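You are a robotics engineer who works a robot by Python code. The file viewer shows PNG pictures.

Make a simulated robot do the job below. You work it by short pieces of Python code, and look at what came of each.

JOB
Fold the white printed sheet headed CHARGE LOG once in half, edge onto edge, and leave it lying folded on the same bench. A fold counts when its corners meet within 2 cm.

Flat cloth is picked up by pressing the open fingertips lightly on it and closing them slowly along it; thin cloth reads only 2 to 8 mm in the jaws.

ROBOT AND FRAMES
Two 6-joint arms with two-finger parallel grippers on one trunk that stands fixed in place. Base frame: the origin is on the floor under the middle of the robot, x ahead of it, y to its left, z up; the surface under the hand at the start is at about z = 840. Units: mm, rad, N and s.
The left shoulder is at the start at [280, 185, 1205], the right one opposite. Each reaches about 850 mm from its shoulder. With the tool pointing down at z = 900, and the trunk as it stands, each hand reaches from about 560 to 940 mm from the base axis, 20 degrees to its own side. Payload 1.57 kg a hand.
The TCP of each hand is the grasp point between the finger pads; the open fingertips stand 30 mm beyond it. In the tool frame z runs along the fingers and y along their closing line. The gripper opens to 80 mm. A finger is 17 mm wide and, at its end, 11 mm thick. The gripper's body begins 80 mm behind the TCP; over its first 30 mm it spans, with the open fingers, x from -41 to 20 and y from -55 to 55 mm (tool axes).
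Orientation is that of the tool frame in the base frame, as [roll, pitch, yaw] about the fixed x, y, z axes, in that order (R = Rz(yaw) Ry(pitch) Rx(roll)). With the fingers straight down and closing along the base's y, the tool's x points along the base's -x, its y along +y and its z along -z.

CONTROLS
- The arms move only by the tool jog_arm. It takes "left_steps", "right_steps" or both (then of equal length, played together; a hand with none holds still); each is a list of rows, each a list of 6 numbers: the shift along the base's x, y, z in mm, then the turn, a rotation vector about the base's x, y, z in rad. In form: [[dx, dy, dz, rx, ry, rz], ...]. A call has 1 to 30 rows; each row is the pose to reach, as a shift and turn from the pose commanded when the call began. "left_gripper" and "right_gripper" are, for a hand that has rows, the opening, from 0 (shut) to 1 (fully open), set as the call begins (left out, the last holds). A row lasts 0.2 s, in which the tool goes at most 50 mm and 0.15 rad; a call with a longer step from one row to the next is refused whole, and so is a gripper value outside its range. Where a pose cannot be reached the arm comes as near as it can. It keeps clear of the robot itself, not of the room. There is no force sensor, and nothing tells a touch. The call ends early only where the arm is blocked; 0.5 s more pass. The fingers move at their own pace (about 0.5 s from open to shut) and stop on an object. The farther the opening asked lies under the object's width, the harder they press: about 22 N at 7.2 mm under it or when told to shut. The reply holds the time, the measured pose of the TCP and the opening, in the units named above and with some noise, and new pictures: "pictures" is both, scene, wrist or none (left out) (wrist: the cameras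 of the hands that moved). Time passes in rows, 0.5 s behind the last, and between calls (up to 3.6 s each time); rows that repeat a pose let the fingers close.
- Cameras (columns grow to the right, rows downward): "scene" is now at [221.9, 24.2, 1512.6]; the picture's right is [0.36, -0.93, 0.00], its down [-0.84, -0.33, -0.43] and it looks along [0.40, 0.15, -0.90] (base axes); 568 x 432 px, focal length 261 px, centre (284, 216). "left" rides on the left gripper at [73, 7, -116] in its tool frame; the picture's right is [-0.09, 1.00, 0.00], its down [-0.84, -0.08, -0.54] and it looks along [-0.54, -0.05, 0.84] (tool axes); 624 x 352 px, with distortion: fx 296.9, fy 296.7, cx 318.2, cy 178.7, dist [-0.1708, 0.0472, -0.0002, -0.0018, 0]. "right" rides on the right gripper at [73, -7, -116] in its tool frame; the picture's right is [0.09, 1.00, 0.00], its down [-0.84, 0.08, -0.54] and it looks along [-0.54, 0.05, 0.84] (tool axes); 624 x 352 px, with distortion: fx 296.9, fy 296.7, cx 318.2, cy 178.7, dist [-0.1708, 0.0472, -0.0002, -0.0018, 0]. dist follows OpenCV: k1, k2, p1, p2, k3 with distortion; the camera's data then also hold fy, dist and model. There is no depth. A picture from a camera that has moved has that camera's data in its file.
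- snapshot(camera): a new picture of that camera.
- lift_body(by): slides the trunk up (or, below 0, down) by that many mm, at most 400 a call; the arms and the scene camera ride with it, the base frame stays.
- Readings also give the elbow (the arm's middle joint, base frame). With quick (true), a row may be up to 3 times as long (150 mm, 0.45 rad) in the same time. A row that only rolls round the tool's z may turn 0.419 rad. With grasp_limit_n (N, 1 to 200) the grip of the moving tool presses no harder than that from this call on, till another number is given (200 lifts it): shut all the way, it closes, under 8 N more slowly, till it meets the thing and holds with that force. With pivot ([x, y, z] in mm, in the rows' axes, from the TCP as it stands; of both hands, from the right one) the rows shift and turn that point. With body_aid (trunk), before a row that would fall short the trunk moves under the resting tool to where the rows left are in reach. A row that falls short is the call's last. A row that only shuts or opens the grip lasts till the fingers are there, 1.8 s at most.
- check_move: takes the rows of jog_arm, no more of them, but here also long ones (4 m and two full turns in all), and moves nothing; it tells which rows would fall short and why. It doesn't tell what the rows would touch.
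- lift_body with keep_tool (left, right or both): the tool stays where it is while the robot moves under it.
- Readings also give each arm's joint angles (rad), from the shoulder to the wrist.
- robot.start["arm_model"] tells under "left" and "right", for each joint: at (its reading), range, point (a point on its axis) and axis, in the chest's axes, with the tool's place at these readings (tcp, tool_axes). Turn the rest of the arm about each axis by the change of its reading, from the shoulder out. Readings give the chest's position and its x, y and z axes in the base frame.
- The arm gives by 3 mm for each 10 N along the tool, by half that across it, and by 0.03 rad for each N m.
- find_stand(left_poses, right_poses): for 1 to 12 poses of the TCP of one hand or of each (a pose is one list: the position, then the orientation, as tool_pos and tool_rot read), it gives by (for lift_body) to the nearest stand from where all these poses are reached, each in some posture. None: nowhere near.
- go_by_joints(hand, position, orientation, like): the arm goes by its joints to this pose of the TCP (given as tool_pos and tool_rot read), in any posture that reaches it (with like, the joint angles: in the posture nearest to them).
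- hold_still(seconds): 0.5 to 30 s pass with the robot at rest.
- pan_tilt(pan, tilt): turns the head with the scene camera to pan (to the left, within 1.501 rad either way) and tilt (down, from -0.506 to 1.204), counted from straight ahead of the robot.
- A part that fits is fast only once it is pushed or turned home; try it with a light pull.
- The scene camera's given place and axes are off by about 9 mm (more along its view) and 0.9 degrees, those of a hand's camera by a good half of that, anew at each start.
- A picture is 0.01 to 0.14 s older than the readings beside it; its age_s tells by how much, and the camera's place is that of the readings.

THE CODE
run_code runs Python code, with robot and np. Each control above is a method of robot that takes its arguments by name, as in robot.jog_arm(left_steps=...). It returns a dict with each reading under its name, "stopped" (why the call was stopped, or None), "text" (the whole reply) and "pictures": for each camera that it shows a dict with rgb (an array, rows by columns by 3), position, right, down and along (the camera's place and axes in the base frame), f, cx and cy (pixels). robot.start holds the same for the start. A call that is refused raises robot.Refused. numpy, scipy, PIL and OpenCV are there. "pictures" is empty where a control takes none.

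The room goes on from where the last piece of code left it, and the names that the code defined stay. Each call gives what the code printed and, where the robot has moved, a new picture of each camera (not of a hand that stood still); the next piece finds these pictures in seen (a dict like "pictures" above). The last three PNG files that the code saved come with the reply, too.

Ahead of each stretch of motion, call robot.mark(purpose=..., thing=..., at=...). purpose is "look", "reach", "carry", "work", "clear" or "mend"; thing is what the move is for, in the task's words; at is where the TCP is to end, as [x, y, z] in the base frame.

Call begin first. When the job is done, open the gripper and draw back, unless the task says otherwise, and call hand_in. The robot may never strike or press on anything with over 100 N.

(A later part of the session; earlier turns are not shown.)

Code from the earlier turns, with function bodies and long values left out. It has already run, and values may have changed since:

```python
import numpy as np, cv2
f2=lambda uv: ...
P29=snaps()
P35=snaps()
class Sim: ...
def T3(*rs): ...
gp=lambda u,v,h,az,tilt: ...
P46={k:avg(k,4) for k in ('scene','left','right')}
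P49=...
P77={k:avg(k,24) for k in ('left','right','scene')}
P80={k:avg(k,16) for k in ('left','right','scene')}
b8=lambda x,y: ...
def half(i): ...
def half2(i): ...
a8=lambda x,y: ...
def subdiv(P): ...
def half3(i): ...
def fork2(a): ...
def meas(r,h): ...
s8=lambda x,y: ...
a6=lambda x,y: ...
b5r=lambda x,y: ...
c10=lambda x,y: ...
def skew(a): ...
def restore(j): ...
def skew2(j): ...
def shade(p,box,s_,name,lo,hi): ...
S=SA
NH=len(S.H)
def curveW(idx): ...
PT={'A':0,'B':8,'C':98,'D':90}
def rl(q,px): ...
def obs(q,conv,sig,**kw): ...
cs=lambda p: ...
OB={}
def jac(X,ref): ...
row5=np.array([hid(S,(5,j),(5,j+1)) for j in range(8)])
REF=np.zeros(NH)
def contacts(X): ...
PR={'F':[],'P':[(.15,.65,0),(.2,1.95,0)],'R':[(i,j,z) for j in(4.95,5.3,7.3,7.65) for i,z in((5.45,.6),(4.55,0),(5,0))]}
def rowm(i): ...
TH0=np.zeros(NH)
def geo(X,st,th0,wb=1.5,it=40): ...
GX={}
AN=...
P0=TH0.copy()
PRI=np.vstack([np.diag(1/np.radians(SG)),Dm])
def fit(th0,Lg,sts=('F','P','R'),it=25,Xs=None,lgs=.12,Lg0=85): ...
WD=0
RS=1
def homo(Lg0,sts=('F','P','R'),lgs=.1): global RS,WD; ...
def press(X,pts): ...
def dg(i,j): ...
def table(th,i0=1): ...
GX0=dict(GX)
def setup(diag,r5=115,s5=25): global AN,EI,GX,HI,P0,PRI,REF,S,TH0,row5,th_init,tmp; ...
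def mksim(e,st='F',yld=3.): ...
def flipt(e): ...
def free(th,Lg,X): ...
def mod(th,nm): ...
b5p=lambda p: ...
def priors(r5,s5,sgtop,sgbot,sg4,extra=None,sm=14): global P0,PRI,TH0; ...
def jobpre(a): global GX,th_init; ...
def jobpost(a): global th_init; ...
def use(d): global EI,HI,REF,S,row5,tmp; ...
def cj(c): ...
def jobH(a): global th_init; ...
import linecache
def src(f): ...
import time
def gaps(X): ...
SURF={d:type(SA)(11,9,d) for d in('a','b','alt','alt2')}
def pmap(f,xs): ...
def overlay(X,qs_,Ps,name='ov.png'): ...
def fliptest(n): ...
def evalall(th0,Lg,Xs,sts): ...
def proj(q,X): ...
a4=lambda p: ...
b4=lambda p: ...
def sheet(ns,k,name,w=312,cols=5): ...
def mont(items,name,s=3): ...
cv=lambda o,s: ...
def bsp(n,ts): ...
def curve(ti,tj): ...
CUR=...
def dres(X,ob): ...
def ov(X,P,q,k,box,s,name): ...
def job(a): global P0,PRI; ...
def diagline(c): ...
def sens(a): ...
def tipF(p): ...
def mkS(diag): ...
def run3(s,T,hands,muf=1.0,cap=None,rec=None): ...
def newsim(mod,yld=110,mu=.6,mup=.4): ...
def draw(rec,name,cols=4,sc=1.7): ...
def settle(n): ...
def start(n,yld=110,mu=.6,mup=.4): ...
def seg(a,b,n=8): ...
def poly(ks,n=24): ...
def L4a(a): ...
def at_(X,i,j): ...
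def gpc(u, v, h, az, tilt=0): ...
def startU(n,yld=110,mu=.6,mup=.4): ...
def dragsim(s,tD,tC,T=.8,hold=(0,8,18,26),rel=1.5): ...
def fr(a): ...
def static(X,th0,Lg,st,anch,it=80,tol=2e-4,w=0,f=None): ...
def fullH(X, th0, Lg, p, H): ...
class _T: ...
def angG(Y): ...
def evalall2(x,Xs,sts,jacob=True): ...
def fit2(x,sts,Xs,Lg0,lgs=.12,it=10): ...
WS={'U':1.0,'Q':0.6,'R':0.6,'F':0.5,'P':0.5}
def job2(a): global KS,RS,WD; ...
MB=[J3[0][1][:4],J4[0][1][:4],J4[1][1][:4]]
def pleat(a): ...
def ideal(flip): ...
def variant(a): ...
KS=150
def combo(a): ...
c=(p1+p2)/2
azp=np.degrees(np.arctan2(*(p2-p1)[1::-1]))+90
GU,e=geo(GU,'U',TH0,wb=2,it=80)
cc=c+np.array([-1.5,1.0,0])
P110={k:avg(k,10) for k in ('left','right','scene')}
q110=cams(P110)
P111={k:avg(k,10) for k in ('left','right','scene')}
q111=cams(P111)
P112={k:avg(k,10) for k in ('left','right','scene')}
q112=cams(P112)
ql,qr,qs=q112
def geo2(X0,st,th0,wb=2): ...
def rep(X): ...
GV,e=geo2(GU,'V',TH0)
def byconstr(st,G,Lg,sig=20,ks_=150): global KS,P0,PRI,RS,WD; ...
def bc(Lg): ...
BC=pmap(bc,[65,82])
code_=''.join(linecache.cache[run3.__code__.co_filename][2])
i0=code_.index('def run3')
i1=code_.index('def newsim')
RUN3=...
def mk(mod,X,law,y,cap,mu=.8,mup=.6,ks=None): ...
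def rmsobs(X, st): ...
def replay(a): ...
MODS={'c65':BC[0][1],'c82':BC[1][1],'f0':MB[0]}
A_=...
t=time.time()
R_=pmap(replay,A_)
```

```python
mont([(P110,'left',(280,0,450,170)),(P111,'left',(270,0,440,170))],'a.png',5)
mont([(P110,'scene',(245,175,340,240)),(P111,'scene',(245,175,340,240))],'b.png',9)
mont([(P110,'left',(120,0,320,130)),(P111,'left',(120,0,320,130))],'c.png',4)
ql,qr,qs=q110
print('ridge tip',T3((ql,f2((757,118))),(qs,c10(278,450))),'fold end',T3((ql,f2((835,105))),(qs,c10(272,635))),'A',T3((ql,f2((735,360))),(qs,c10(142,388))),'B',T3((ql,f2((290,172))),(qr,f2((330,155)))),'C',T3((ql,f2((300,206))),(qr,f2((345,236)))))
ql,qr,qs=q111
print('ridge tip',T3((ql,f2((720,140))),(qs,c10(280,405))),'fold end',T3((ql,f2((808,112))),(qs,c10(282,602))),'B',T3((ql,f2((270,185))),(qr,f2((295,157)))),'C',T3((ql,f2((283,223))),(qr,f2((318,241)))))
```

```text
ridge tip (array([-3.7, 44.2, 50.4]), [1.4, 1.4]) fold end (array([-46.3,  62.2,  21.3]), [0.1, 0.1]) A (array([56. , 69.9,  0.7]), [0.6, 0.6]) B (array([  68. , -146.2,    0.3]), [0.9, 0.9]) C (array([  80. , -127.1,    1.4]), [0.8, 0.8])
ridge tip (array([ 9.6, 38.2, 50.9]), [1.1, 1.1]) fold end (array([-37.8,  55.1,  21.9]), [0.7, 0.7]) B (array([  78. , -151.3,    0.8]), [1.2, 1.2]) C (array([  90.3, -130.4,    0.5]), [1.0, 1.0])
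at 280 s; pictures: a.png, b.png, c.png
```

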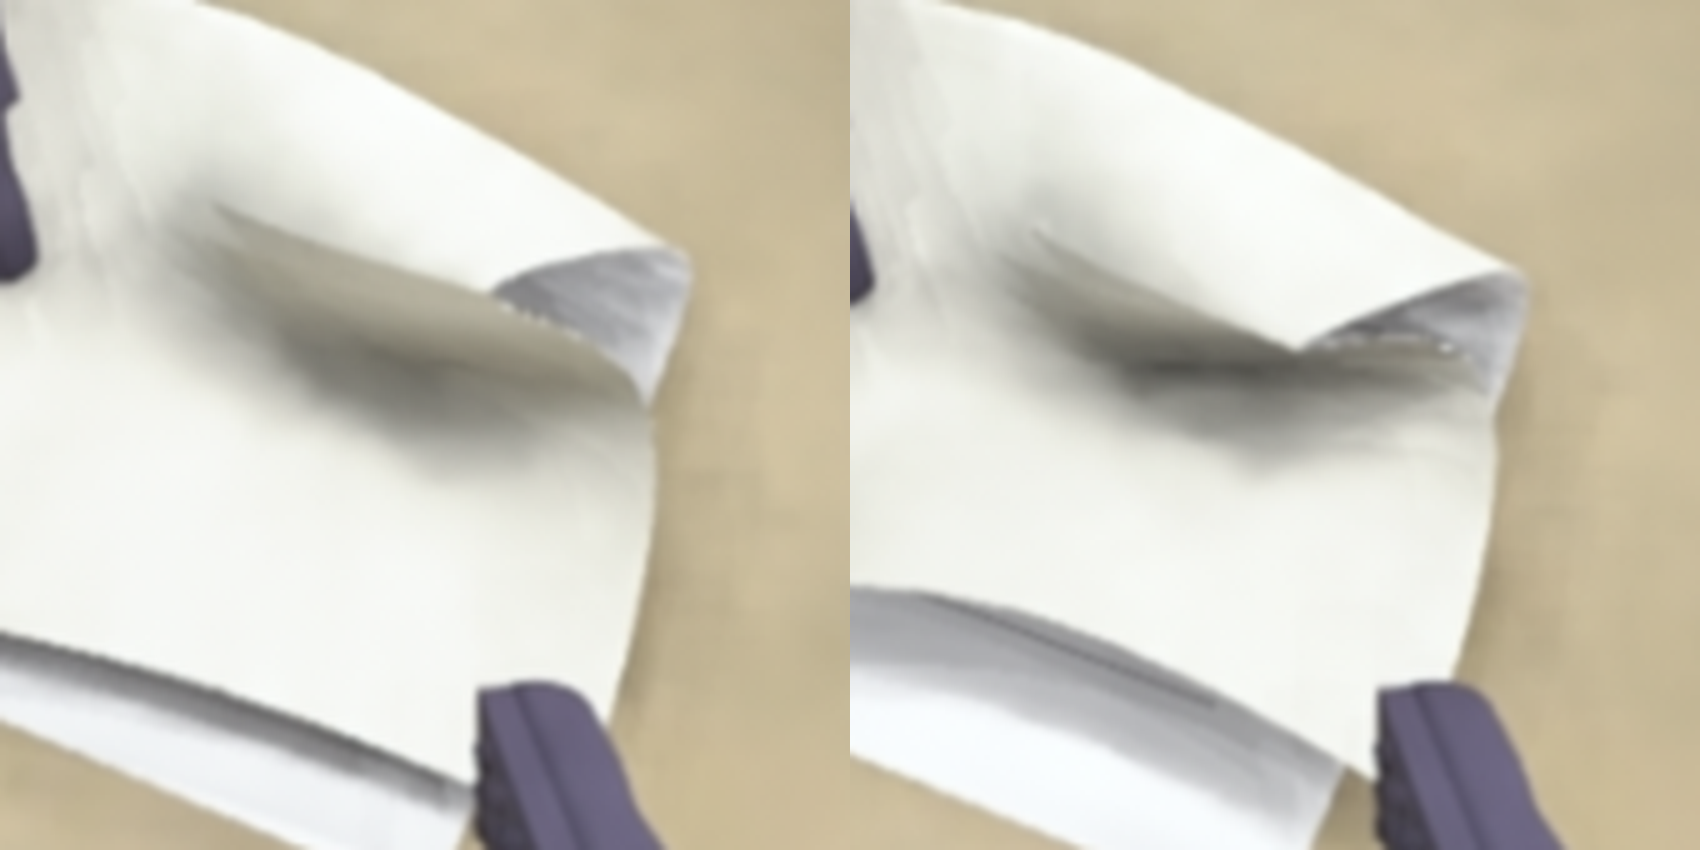

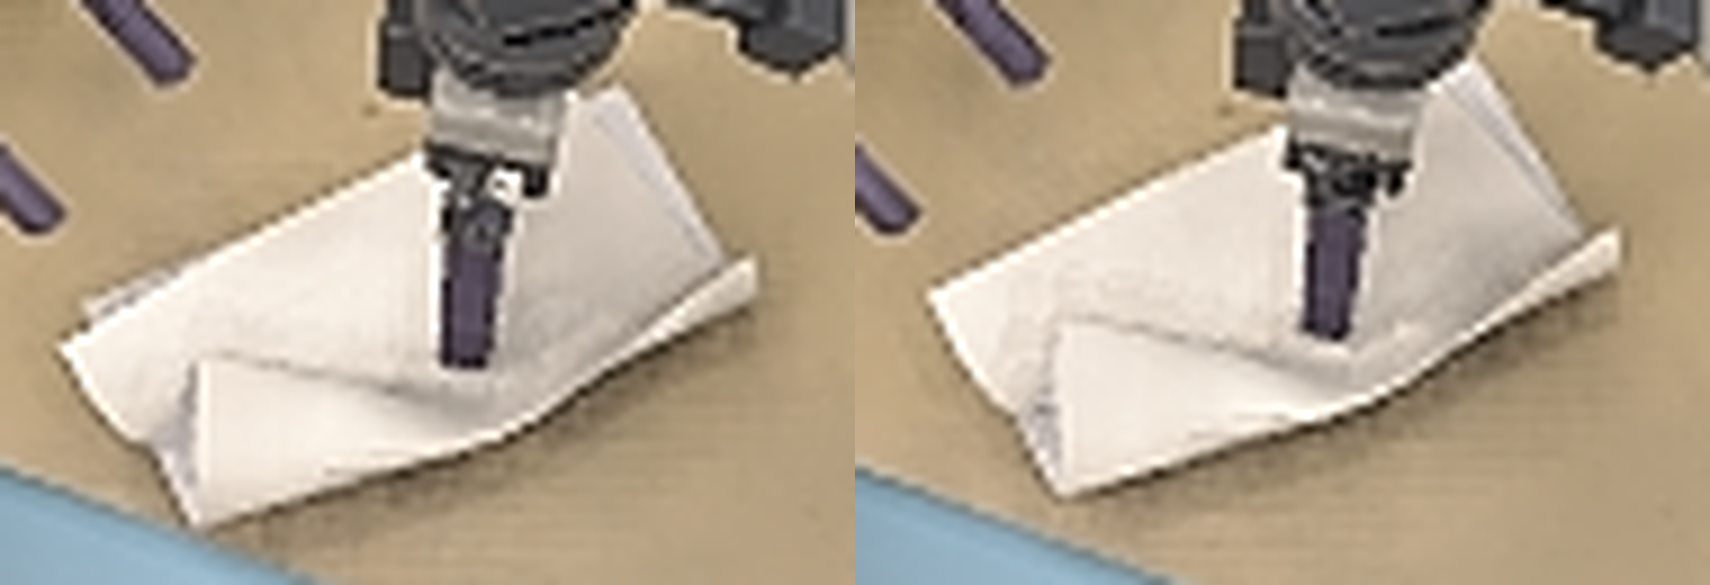

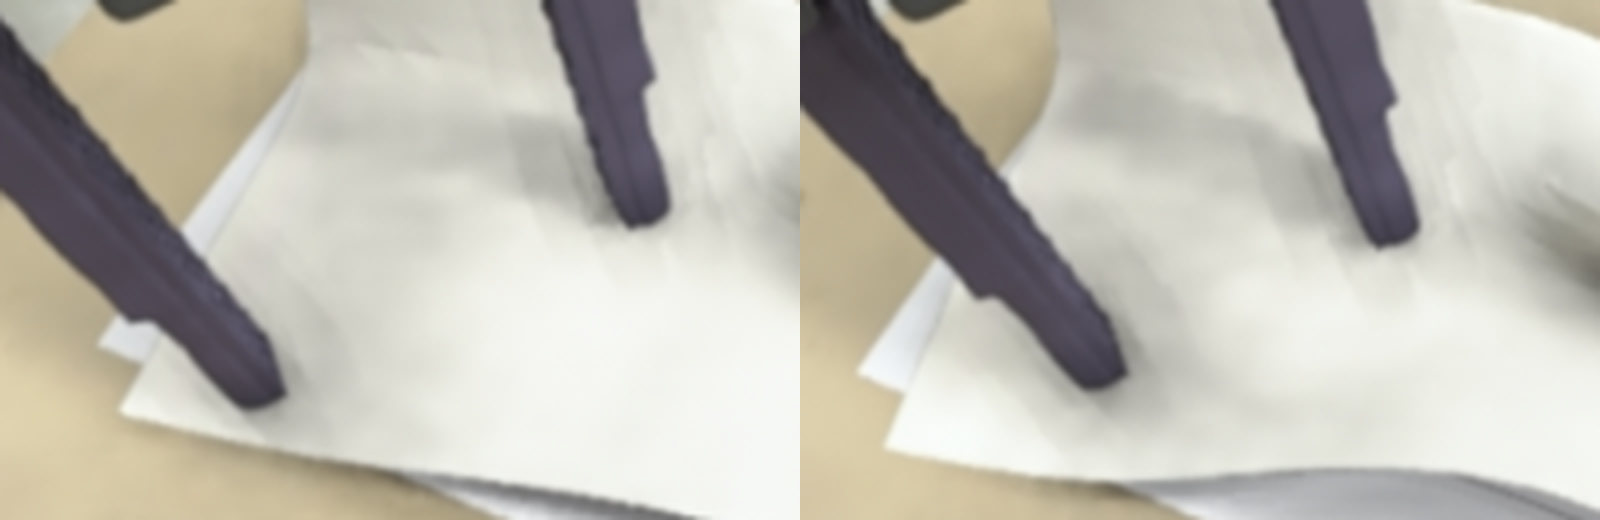

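```python
mont([(P29,'scene',(220,150,350,260)),(P35,'scene',(220,150,350,260))],'a.png',6)
mont([(P46,'right',(220,0,440,140)),(P49,'right',(220,0,440,140))],'b.png',4)
mont([(P77,'right',(220,0,440,160)),(P80,'right',(200,0,450,200))],'c.png',4)
```

```text
at 280 s; pictures: a.png, b.png, c.png
```

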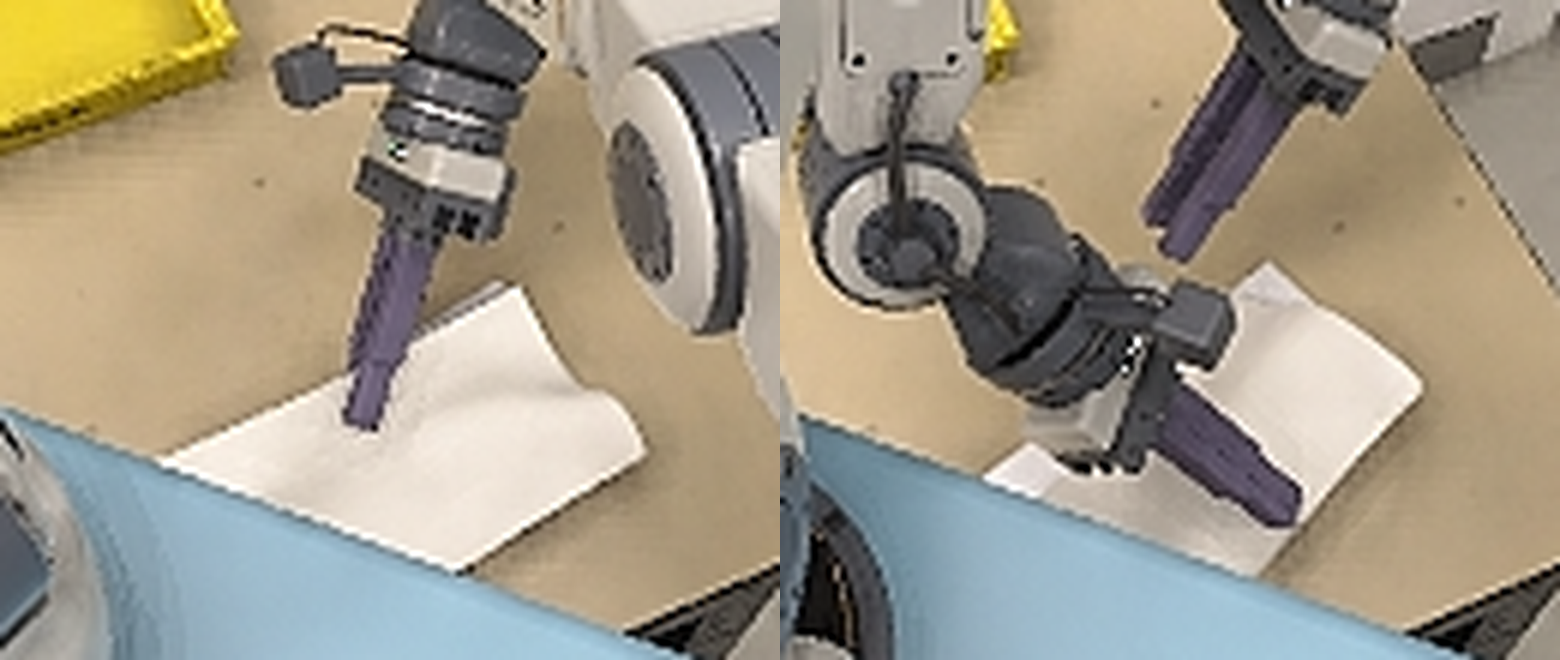

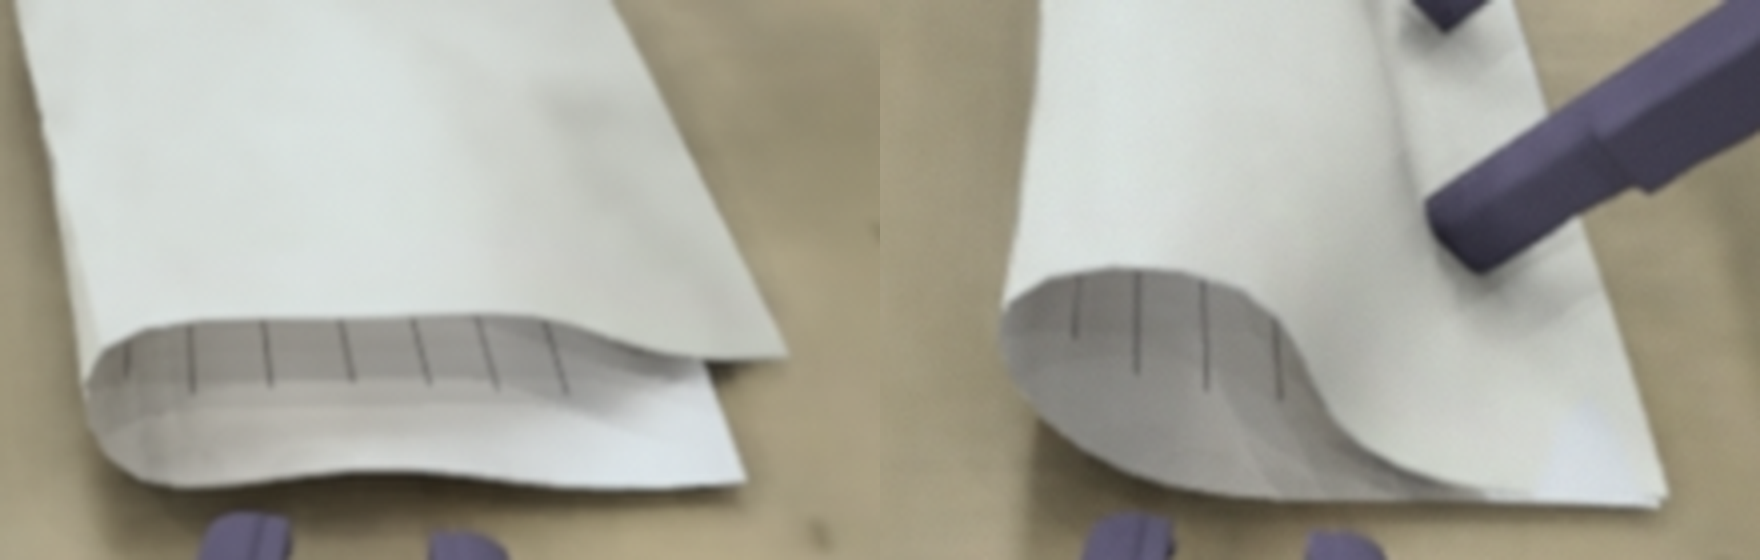

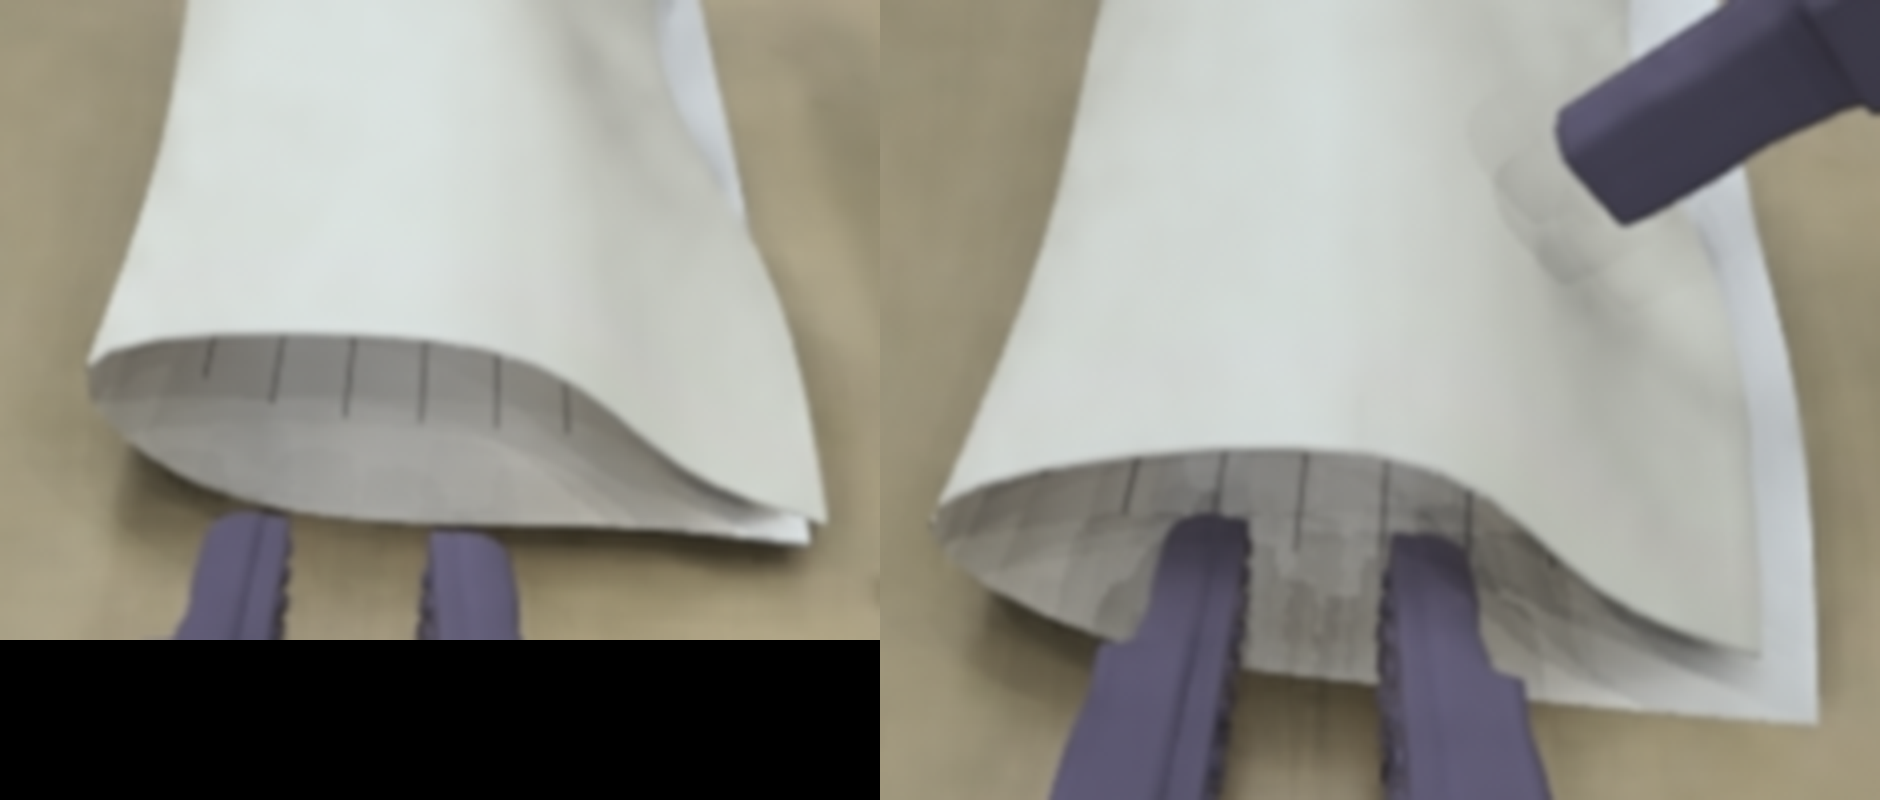

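```python
def job3(a):
    global KS,WD,RS,P0
    ks_,Lg0,r5,sts=a;setup('b',r5,20);KS=ks_
    def ex(SG):
        mi=S.I[S.H[:,:2]].mean(1);SG[(mi>=3.9)&(mi<5)]=25;SG[(mi>=2.4)&(mi<3.9)]=12;SG[row5]=6;return SG
    priors(r5,6,26,5,25,extra=ex,sm=16)
    th0=jac(GU,REF)[0].copy();th0[row5]=np.radians(r5)
    x=np.r_[th0,np.log(Lg0),np.zeros(2*len(sts))];Xs=dict(GX)
    for WD,RS in((1.,1.5),(.2,1.2),(.04,1),(.008,1),(0,1)): x,Xs,msg=fit2(x,sts,Xs,Lg0,lgs=.03,it=10)
    return str(a)+msg+'\n'+'\n'.join(st+' '+gaps(Xs[st]) for st in sts)+'\n'+table(x[:NH],2),('b',x[:NH],float(np.exp(x[NH])),Xs,ks_,x)
WS.update({'U':.8,'Q':0.6,'R':0.6,'F':0.5,'P':0.5});AN['U']=([0,8],GU[[0,8],:2].copy())
t=time.time();J5=pmap(job3,[(150,70,90,('U','R','P')),(150,90,90,('U','R','P')),(150,115,75,('U','R','P')),(150,80,60,('U','R','P'))]);print(time.time()-t)
for j in J5: print(j[0])
```

```text
70.768301486969
(150, 70, 90, ('U', 'R', 'P'))cost 697 rms [1.6, 1.6, 2.3] Lg 65.1 f [-6, 3, 0, 0, -13, 6]
U D-A [-21.   9.   6.] 23  C-B [15. 18. 22.] 32 hmax 58
R D-A [ 2. -7. 20.] 21  C-B [-33.  19.  64.] 75 hmax 81
P D-A [-42.  15.   4.] 45  C-B [11. 28. 13.] 32 hmax 57
r2    7    5    4    3    2    1    2    3 |d -19 -14 -20 -16 -19   5   2   4 |c   3  14   0   6   1   0  -1
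r3   14   14   20   25   32   32   27   23 |d -20 -14  -4  -4   1  -8  -5  -4 |c   4  10  -1   2   4   3   2
r4   13   18   26   28   31   37   47   53 |d -12  38   3  -5 -14  -7  -1  -3 |c  -6   5   1   6   8   4   3
r5   76   77   78   79   79   79   79   80 |d  85  21  -5 -17 -27  -1  -7 -59 |c -28  -1   3  13  15   8   2
r6   17   10    2    0    1   -3   -8   -9 |d  13 -21 -13 -22 -11 -27 -56  17 |c -35   0   2  12  21  15   5
r7   39   42   48   54   57   59   60   60 |d -28  -4 -13 -22 -43 -55  10 -28 |c -38  -1   1  13  26  20   8
r8    9    7    6    3   -2   -8  -11  -10 |d  -4  -8 -32 -53 -55  -1 -15  16 |c -39  -3   3  12  31  24   6
r9  -48  -45  -40  -32  -21  -16  -13  -13 |d  -1 -32 -53 -38  -3  -7  10  10 |c -41  -5   3   5  33  25   8
(150, 90, 90, ('U', 'R', 'P'))cost 661 rms [1.5, 1.8, 1.9] Lg 76.7 f [-7, -2, 0, 0, -13, 5]
U D-A [-21.   9.   3.] 23  C-B [16. 18. 25.] 34 hmax 60
R D-A [ 0. -4. 19.] 20  C-B [-34.  15.  57.] 68 hmax 77
P D-A [-42.  14.   2.] 44  C-B [ 7. 26. 10.] 28 hmax 56
r2    6    4    3    2    1    0    0    1 |d -23 -13 -16 -17 -15  -6   1   5 |c  10  10   0   3  13  -7  -3
r3   13   13   18   24   32   37   32   29 |d -20 -14  -3  -2   3 -15   0  15 |c  12   9  -1  -2  10  -3  -2
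r4   19   22   26   23   20   27   34   37 |d -14  33  -5  -9 -14  -2  26  15 |c   6   8   4   2   6  -7  -3
r5   79   80   82   82   82   81   81   80 |d  85  12 -17 -20 -18  18   3  10 |c -22   3   9   6   8  -5   3
r6    7    3   -2   -1    2    1   -3   -6 |d  10 -32 -16 -13   6 -13   1 -62 |c -30   5  10   7  11  -2   9
r7   42   44   47   52   57   61   61   61 |d -37 -10   1  -5 -20 -16 -58  12 |c -33   5   9   9  13   1  13
r8    5    7   10    6   -4  -13  -17  -19 |d  -6   9 -14 -37 -31 -44   7  11 |c -31   2  12  13  18  -2  15
r9  -43  -50  -52  -46  -36  -26  -25  -24 |d  -5 -20 -41 -25 -25  -1  18   1 |c -22   3  13   9  16   0  13
(150, 115, 75, ('U', 'R', 'P'))cost 824 rms [1.6, 2.3, 2.0] Lg 86.8 f [-6, 4, 0, 0, -19, 7]
U D-A [-20.   9.  -0.] 22  C-B [15. 19. 25.] 35 hmax 58
R D-A [-10.   2.  22.] 24  C-B [-31.  11.  58.] 67 hmax 75
P D-A [-42.  15.  -0.] 44  C-B [ 8. 27. 11.] 31 hmax 51
r2    6    3    3    2    1    0   -1   -1 |d -28 -13 -19 -20 -22 -22  -1   4 |c   7   8   1   2   5  -7  -3
r3    7    5    7   11   14   18   19   23 |d -26 -19 -17 -24 -14  -2  13  35 |c  15  10   0   2   3  -8  -7
r4   11   17   25   34   42   45   42   38 |d -19  -9 -30  -5  -2   8  41  32 |c  21  20   4   5   6 -10  -6
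r5   67   68   69   69   69   68   68   68 |d  14 -22   4   1 -20  31  22  13 |c  15  27  14  16  11  -6  -2
r6   17   11    6   10   21   21   10    1 |d -35  -5  15  -5  13 -12  -4 -63 |c  14  32  16  11  16   4   8
r7   21   28   35   39   41   50   58   64 |d   2  33   2  -7 -20  -6 -51  18 |c  11  29  17  14  17   1  11
r8   20   21   19   10   -5  -18  -24  -27 |d  45   3 -21 -38 -21 -35  11   9 |c  12  25  21  21  26  -3  12
r9  -62  -64  -56  -44  -32  -22  -21  -19 |d -13 -13 -33 -20 -19   1  17   7 |c  20  18  16  20  27  -1  10
(150, 80, 60, ('U', 'R', 'P'))cost 1771 rms [3.9, 1.7, 1.8] Lg 66.8 f [-13, -3, 0, 0, -14, 6]
U D-A [-29.   7.   1.] 30  C-B [ 7. 17. 16.] 24 hmax 57
R D-A [ 3. -5. 20.] 21  C-B [-35.  16.  61.] 72 hmax 77
P D-A [-42.  15.   1.] 45  C-B [ 9. 28. 12.] 31 hmax 55
r2    4    3    3    3    2    1    2    3 |d -13 -15 -20 -21 -14  -2  -1   1 |c   8   9   1  12   1   1  -1
r3    5    7   13   21   29   27   24   23 |d -16 -17  -6   1 -10  -7  -4   4 |c   8   7  -3   8   4   3   0
r4   13   14   18   18   23   27   28   26 |d -24  25  -4 -14  -8 -13   1 -11 |c   3   7   1   8   6   5   0
r5   54   55   55   56   56   56   56   57 |d  72  -1 -22 -14 -26   3  -5   3 |c -21   6   6  12   7   5  -2
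r6    2   -1   -3   -2    1   -1  -10  -16 |d  -5 -32 -10 -20  -1 -22  -9 -54 |c -28   7   6  12   8  12   3
r7   25   26   30   36   39   44   45   42 |d -40  -2  -5 -10 -29 -21 -54   7 |c -27   5   6  15   8  13   8
r8  -10  -10   -7   -8  -13  -17  -14  -13 |d  -3   8 -16 -43 -32 -33   5   8 |c -24   0  10  17  14   4  10
r9  -26  -33  -34  -34  -27  -23  -25  -25 |d  -4 -21 -59 -24 -20  -3  12   5 |c -16   0  19  12  15   3   8
at 280 s; pictures: none, as the robot has not moved
```

```python
setup('b',70,20);GX0['V']=GV.copy()
def bcv(Lg):
    th,X,msg=byconstr('V',GV,Lg);return msg+gaps(X),('b',th,Lg,{'U':X})
BV=pmap(bcv,[68,90]);print([b[0] for b in BV])
MV=[b[1] for b in BV]
# variant with a stronger main crease and self-stress from the fits
for k in(0,1):
    dth=BV[k][1][1]-BC[k][1][1];MV.append(('b',J5[k][1][1]+dth,J5[k][1][2],{'U':GV.copy()}))
print(at_(GV,6.7,7.2).round(),at_(GV,7,7.2).round(),[GV[j].round() for j in range(4)],[GV[90+j].round() for j in range(6)])
pinL=gp(65,29,3.2,4,30)
def R6(a):
    n,law,y,cap,hd,he=a;s=mk(MV[n],MV[n][3]['U'],law,y,cap,.7,.6);rec=[]
    run3(s,.6,[(seg(gp(68,29,25,4,30),gp(65,29,4.6,4,30)),40)],muf=1.5,rec=(rec,1));pin=([gp(65,29,4.6,4,30)],40)
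    ks=[gpc(16,-116,46,20),gpc(13,-117,hd+3,19),gpc(-20,-128,hd,10),gpc(-52,-137,hd,2),gpc(-64,-140,(hd+he)/2,0),gpc(-66,-140,he,0)]
    run3(s,1.8,[pin,(poly(ks),0)],muf=1.3,rec=(rec,5));mx=table(s.prev,4)
    run3(s,.6,[pin,(seg(ks[-1],gpc(-55,-140,65,0)),0)],rec=(rec,1));run3(s,.3,[(seg(gp(65,29,4.6,4,30),gp(70,29,30,4,30)),40)]);run3(s,.9,[],rec=(rec,1))
    return str(a)+gaps(rec[5][0])+' -> '+gaps(s.X)+'\n'+mx,rec
t=time.time();R_=pmap(R6,[(0,'l',90,170,22,8),(2,'l',90,170,22,8),(1,'q',45,60,22,8),(3,'q',70,170,16,8)]);print(time.time()-t)
for r in R_: print(r[0])
draw(R_[0][1],'a.png');draw(R_[1][1],'b.png')
```

```text
['cost 154 rms [1.0] Lg 68.0 f [2, -1]D-A [-45.  30.  -8.] 55  C-B [21. 48. 12.] 53 hmax 46', 'cost 115 rms [1.0] Lg 90.0 f [0, 0]D-A [-45.  31.  -8.] 55  C-B [21. 48. 12.] 53 hmax 47']
[  14. -116.   36.] [  21. -113.   34.] [array([67., 63., 15.]), array([68., 36., 18.]), array([70.,  9., 16.]), array([ 72., -17.,  11.])] [array([23., 93.,  7.]), array([34., 70., 14.]), array([46., 48., 24.]), array([55., 22., 19.]), array([64., -3., 16.]), array([ 74., -28.,  18.])]
53.278045654296875
(0, 'l', 90, 170, 22, 8)D-A [-58. -13.  67.] 89  C-B [-51. -11.   8.] 53 hmax 76 -> D-A [-53.  31.  -8.] 62  C-B [15. 45. 16.] 50 hmax 48
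r4    8    5    8   12   15   16   11    1 |d -14  -6  -6  -4  -3   3   0   0 |c   4   5   9   6  -2   0   0
r5   54   59   66   75   59   43   30   13 |d   1   4  10 -26 -21 -19 -25   9 |c  -1  -2  -4  22  16  14  17
r6   41   38   29   45   82  116  155  160 |d  -1  -2  -5  33  31  32  21   8 |c   3   7 -19 -16 -18 -16 -37
r7   66   80   67   47   39   22    6   -9 |d  18 -24   3  19   7  -3 -14   9 |c -14  19   8  -8   1   1 -22
r8   10    4   -1   -4   -8   -7   -3   -8 |d -32  -5  16   1  -2  -7   2  14 |c  -8  25  10  -3   1  -3 -17
r9    3    0  -11  -12  -16  -22  -26  -28 |d -10   1   0  -8 -17  -3  11  17 |c  -5  36  11   1   8   1 -15
(2, 'l', 90, 170, 22, 8)D-A [-18.   7.  34.] 39  C-B [ 1.  8. 11.] 14 hmax 50 -> D-A [-26.  27.  -1.] 38  C-B [24. 32. 17.] 43 hmax 38
r4   -3    3   16   20   19   20   21   23 |d -10  13   2  -2  -5   0   2  -3 |c  -6   1   0   3   3   0  -1
r5  119  127  135  150  145  142  156  169 |d  25  15  19 -12  -4  22  16 -21 |c -20 -12 -13   8   0 -17  -8
r6   12   -4  -19  -15    4    9   -2  -11 |d  -9  -3  -5  24  29   1 -34  25 |c  -3   4 -18 -12  -6  -6   1
r7   53   63   49   29   19   11    7   15 |d  10 -25  -5  15 -12 -38  36 -12 |c -11  18   3  -1   3  -3  -8
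r8   -1    4   13    3   -4    4   -8   -7 |d -18   8   1 -22 -28  19 -10  15 |c -17   9  13   7  -4  10  -9
r9  -37  -33  -37  -25  -17  -30  -27  -31 |d  13  -5  -4 -16   1  -6  10  33 |c -20  13  -1  -1   8   6  -4
(1, 'q', 45, 60, 22, 8)D-A [-60. -14.  72.] 95  C-B [-53.  -8.  13.] 55 hmax 79 -> D-A [-54.  29.  -7.] 62  C-B [13. 48. 13.] 51 hmax 53
r4   17   17   16   14   16   16   12    5 |d -13 -10  -5  -2  -1   1   0   0 |c   7   5   7   3  -1   0   0
r5   50   55   59   61   48   35   24   11 |d  -2   0   1 -20 -17 -16 -21  13 |c   2   1   3  17  13  12  14
r6   44   47   46   61   92  120  155  158 |d   4   0   1  27  26  30  21  12 |c   0   2 -12 -15 -16 -16 -37
r7   61   74   56   40   35   21    5  -13 |d  17 -25   3  19   8  -2 -14  10 |c -14  20   7  -9   0   1 -19
r8    6    3   -2   -5   -9   -8   -3   -9 |d -30  -3  15   2   0  -6   2  16 |c -11  24  10  -5  -2  -4 -13
r9    4   -3  -10   -6  -12  -19  -25  -32 |d -13   5   7  -8 -16  -8   6  16 |c  -4  31   7   1   5   2  -6
(3, 'q', 70, 170, 16, 8)D-A [-24.  19.  26.] 41  C-B [ 1. 14. 22.] 26 hmax 50 -> D-A [-24.  37.  -7.] 45  C-B [32. 33. 20.] 50 hmax 48
r4  -10   -2    9   10    7    9   15   24 |d  -4  14   4   0  -3   8  14  18 |c  -5   0  -3   3  -4  -4  -9
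r5  114  124  136  148  141  134  143  146 |d  29  21  17 -12  -2  29  22  31 |c -22 -16 -10   7   0 -24 -18
r6    9  -11  -27  -19    2    4   -5  -10 |d  -8  -7   0  28  33   8  24 -39 |c  -1   1 -19 -15  -3 -14 -12
r7   66   76   54   34   26   20    3    6 |d   7 -32  -1  20   0  -1 -35  21 |c  -8  21   2  -4   3   4 -15
r8   -3    4   15    7   -2  -12   -5  -16 |d -20  15   9 -13 -14 -26   6   8 |c -17   9  10   5  12  -3  -5
r9  -27  -35  -41  -34  -37  -38  -42  -39 |d   2   1  -4 -18 -27   0  12  19 |c  -9  15   4   8  13   1  -7
at 280 s; pictures: a.png, b.png
```

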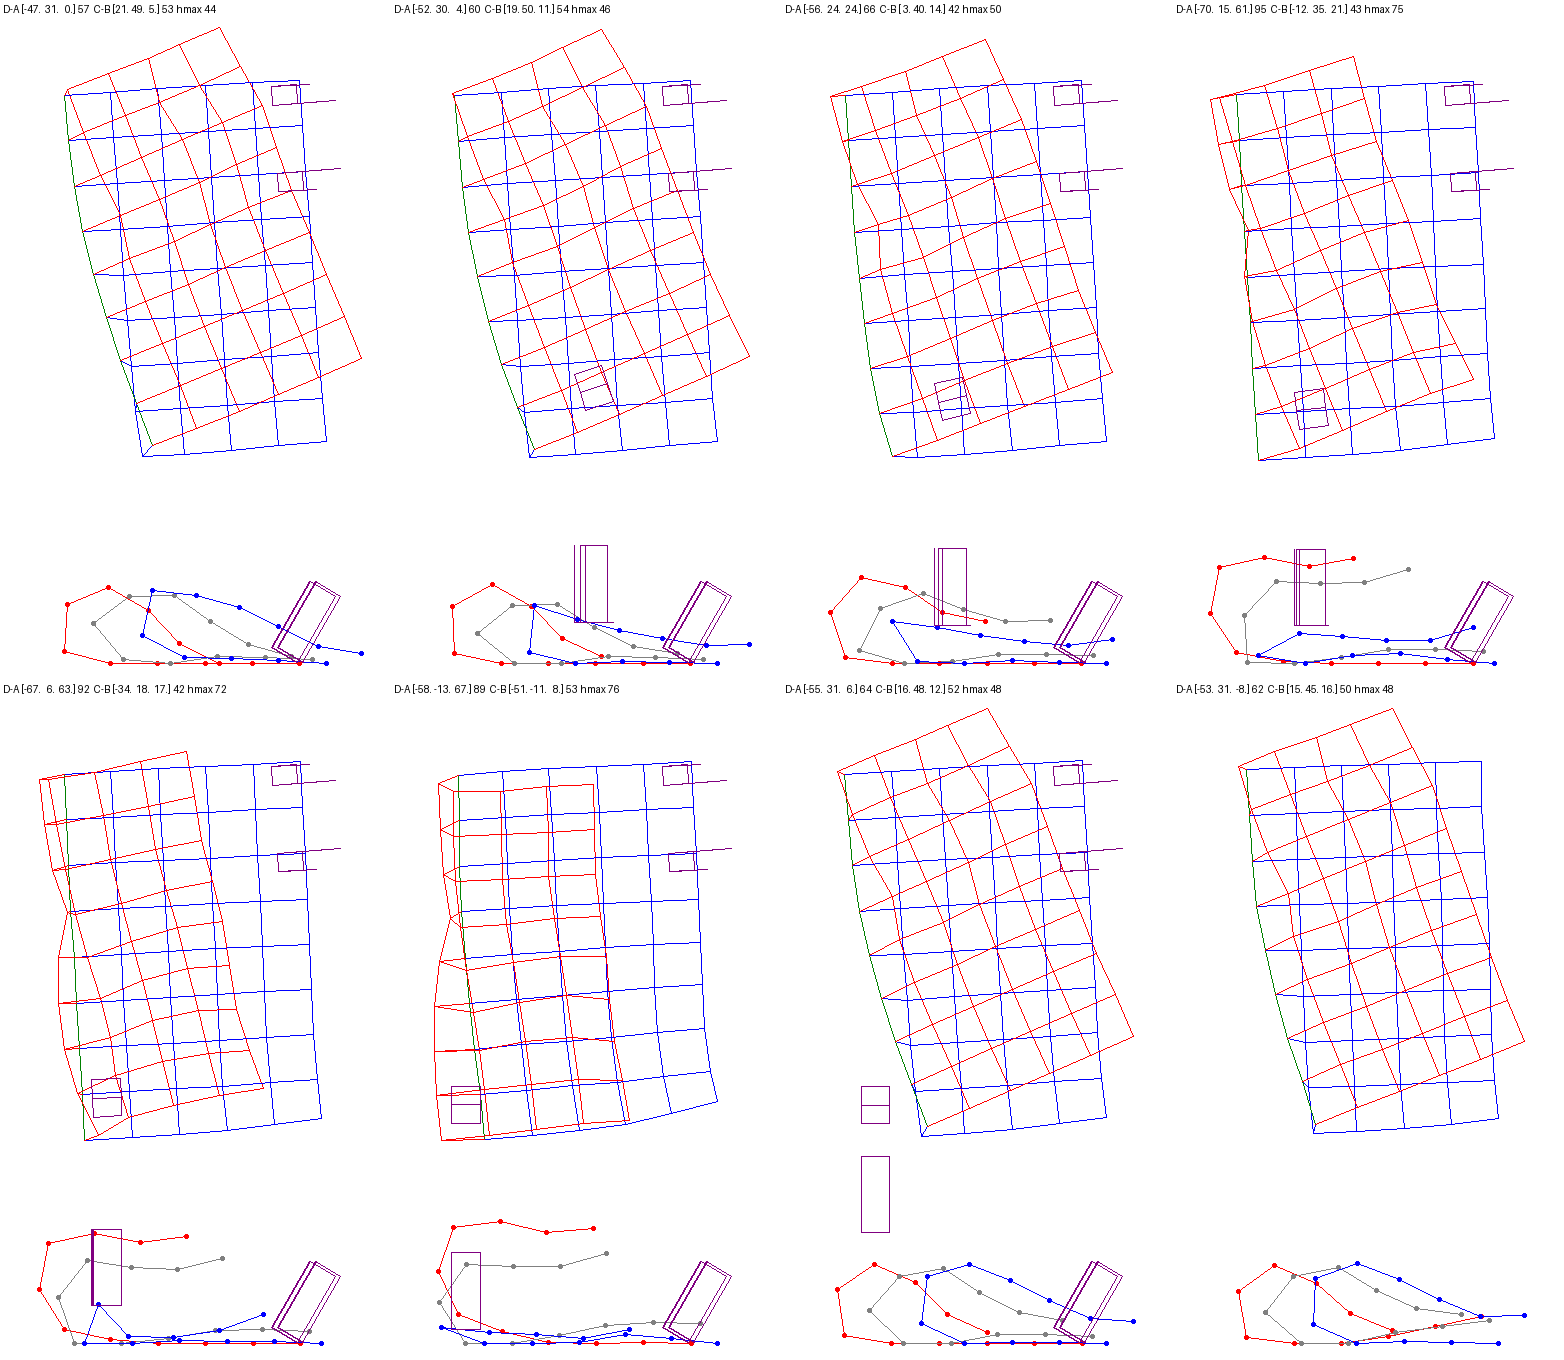

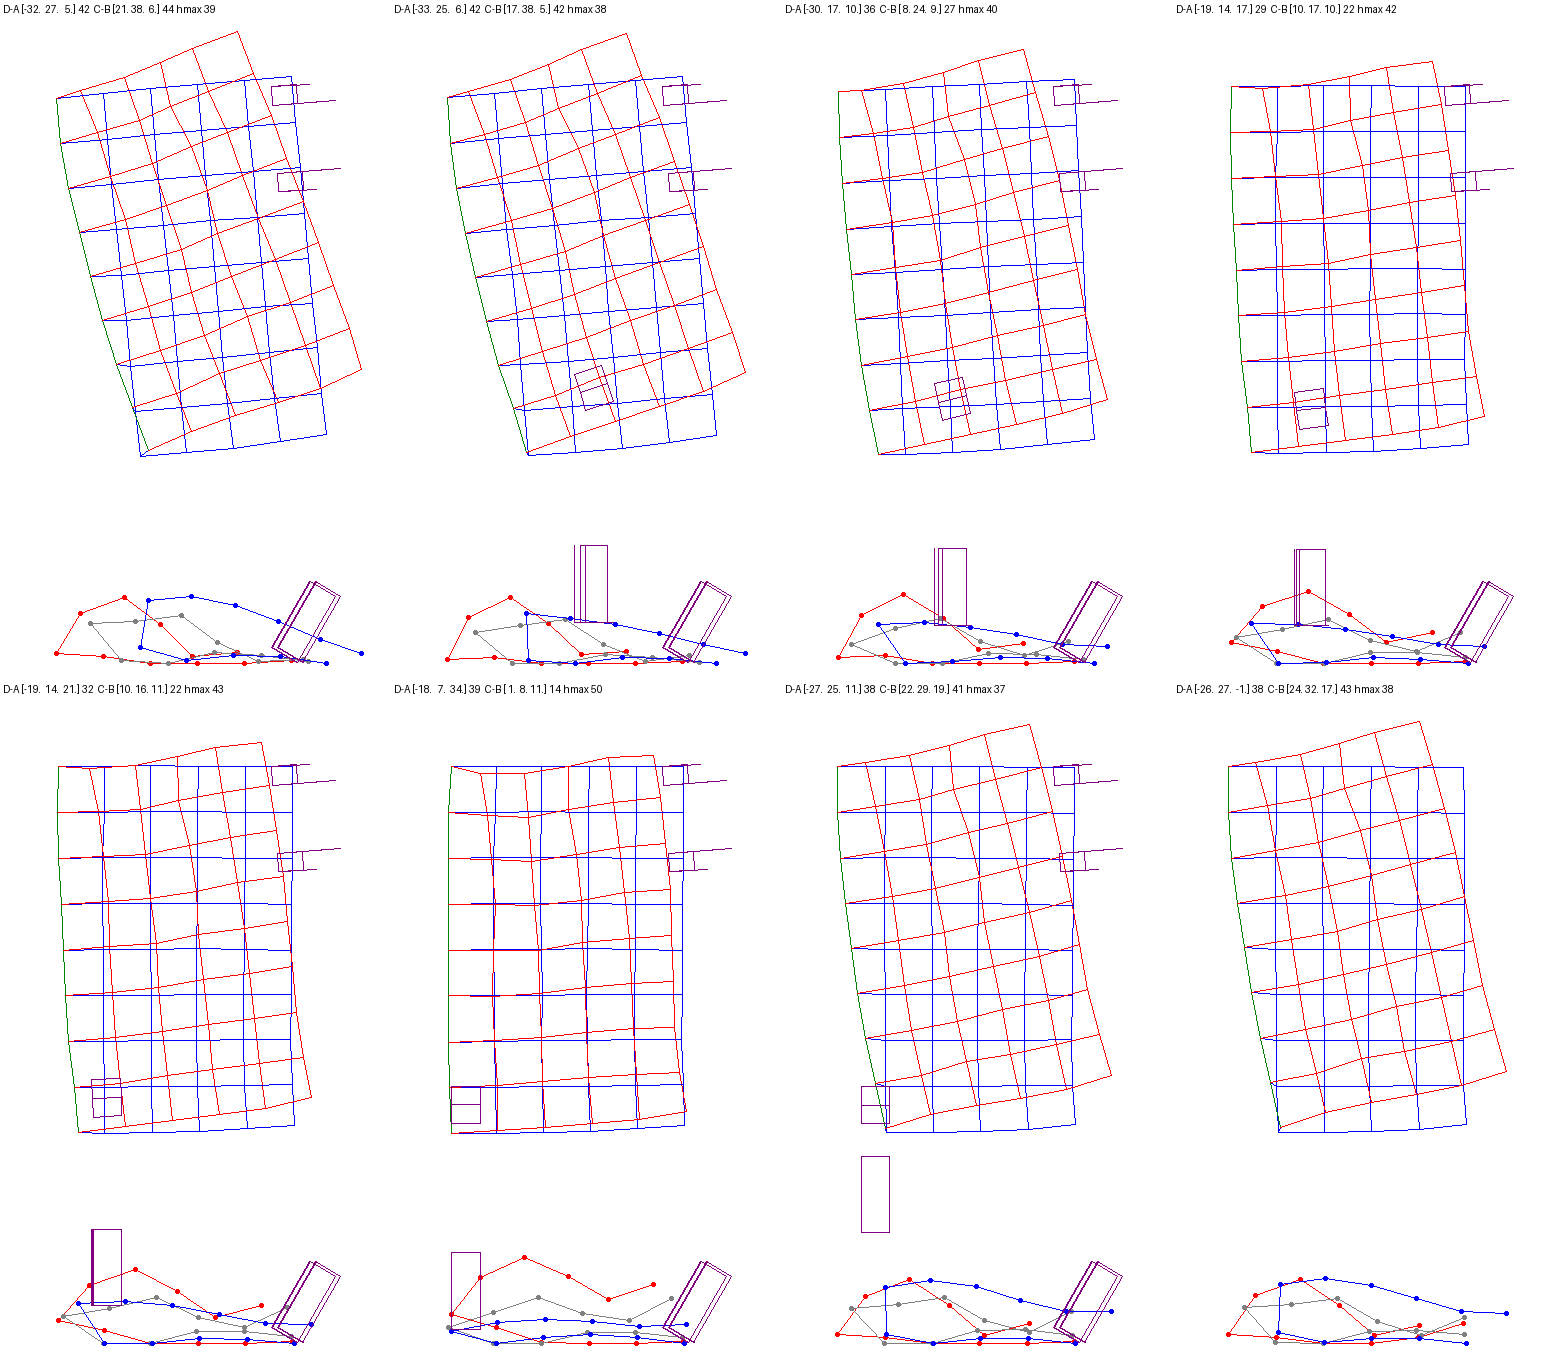

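```python
ql,qr,qs=q110
a7=cv((280,0),7);s22=cv((245,200),22)
OB['W']=obs(ql,f2,1.,C=(300,206),B=(290,172),A=(735,360),tf=[(370,224),(440,237),(500,243),(560,253),(620,268),(680,288),(745,312)],bf=[(480,256),(560,289),(650,326)],tr=[(315,180),(370,85),(392,40),(395,10)],br=[(345,100),(380,55)],si=[(660,5),(720,38),(790,78)])+\
 obs(ql,a7,1.,tl=[(860,1000),(890,880),(915,730),(915,620),(895,560),(860,510),(790,465),(700,425),(740,378),(820,355),(900,345)],bl=[(968,400),(940,490),(910,560)])+\
 obs(qr,f2,1.,B=(330,155),C=(345,236),br=[(420,80),(510,5)],tr=[(420,150),(500,68),(560,8)],tf=[(400,280),(500,372),(600,463),(680,535)],si=[(755,10),(830,120),(900,210),(945,275),(965,350),(972,450),(970,540)])+\
 obs(qs,s22,1.5,D=(145,295),A=(205,190),tl=[(230,420),(320,525),(490,345),(490,450),(490,600),(490,720)],bl=[(380,570),(440,680)],tf=[(300,225),(450,125),(600,50)])+\
 obs(qs,cs,1.5,B=(738,145),br=[(790,230),(840,315),(890,375)],si=[(350,615),(480,575),(600,538),(700,482),(800,428),(880,385)],tr=[(885,340)])
PR['W']=[]
CUR['tl']=curve(np.linspace(3.8,10,130),0);CUR['tr']=curve(np.linspace(4.,10,130),8)
def guess():
    s=mk(BC[0][1],GU,'q',15,170,.3,.3,ks=60);s.th0*=.5
    tg={0:(56,70,0),8:(68,-146,0),98:(80,-127,1),90:(38,84,12),36:(-52,64,10),54:(0,42,55),72:(-16,70,6),44:(-42,-150,3),53:(-42,-148,31),71:(-3,-140,4),67:(-20,-42,4),76:(6,-38,3)}
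    idx=list(tg);a0=s.X[idx].copy();a1=np.array([tg[i] for i in idx],float)
    s.run(1.2,pins=lambda a:(idx,a0+(a1-a0)*min(1,a*1.2)));return s.X
XW0=guess();REFs=REF.copy();REF[:]=np.where(abs(REF)>0,1.5,0)
OB['W0']=OB['W'];X,e=geo(XW0,'W',jac(XW0,REF)[0],wb=2,it=60);GW,e=geo(X,'W',jac(X,REF)[0]*.7,wb=1,it=80);REF[:]=REFs
print(e);rep(GW);ov(GW,P110,qr,'right',(160,0,500,300),4,'a.png');ov(GW,P110,ql,'left',(130,0,450,190),4,'b.png');ov(GW,P110,qs,'scene',(240,170,340,255),10,'c.png')
```

```text
1.3095447969659575
D-A [-17.  14.  10.] 25  C-B [12. 19.  1.] 22 hmax 62
r2    4   -2   -1   -1    2    1   -1    0 |d  -8   2   2   0  -6  -5   1  -1 |c   7   1  -2  -4   3   3   3
r3   33   15    9    5    8   19   25   28 |d -25  -7  -5  -1  10  11   3  -1 |c  26   7   2  -7  -8  -3   0
r4  128   89   82   74   62   55   56   64 |d -72 -16 -12  -6   0   5  10  11 |c  49  12  10   6   1  -5  -8
r5   61   36   64   85  100  109  113  116 |d -66  29  25  21  18  17  16  50 |c  78 -19 -16 -15 -14 -12 -11
r6 -100  111   99   84   67   49   32   -8 |d -118   8  -1  -5  -9  -8  -8 -48 |c -33  -2   0   1   4   6  32
r7   13  -27  -39  -50  -66  -71  -72  -43 |d -50 -19 -20 -33 -15 -10  -5  18 |c   9  10  11  19   8   6  -5
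r8  -23  -21  -15    4   22   28   27    7 |d -16 -11  -6  11  -1  -6 -11  -7 |c   7   3  -8   1   2   7  16
r9  -39  -32  -39  -47  -39  -23   -7    7 |d   0 -16   0  10  17  12  13 -11 |c  -1  10   0  -7 -14 -10   2
[[56, 70, 1], [28, 68, 2], [0, 67, 3], [-27, 65, 7], [-49, 62, 24], [-26, 54, 37], [-7, 36, 45], [-9, 63, 44], [-10, 74, 19], [13, 79, 3], [39, 84, 12]]
[[59, 16, 0], [31, 15, 0], [3, 13, 3], [-24, 11, 5], [-52, 10, 12], [-50, 10, 40], [-26, 8, 54], [-24, 16, 28], [-4, 21, 9], [23, 26, 2], [47, 31, 15]]
[[62, -38, 0], [34, -39, 1], [6, -41, 4], [-21, -43, 7], [-49, -44, 13], [-54, -45, 40], [-26, -43, 40], [-21, -36, 14], [6, -31, 11], [32, -27, 2], [58, -22, 13]]
[[65, -92, 0], [37, -93, 1], [9, -95, 1], [-19, -96, 1], [-44, -98, 13], [-47, -99, 41], [-22, -95, 29], [-11, -89, 4], [16, -85, 9], [42, -79, 3], [70, -74, 4]]
[[68, -146, 1], [40, -147, 0], [12, -149, 0], [-15, -150, -1], [-40, -152, 12], [-36, -153, 40], [-27, -145, 14], [-3, -142, 1], [25, -137, 1], [53, -132, 1], [80, -127, 1]]
at 280 s; pictures: a.png, b.png, c.png
```

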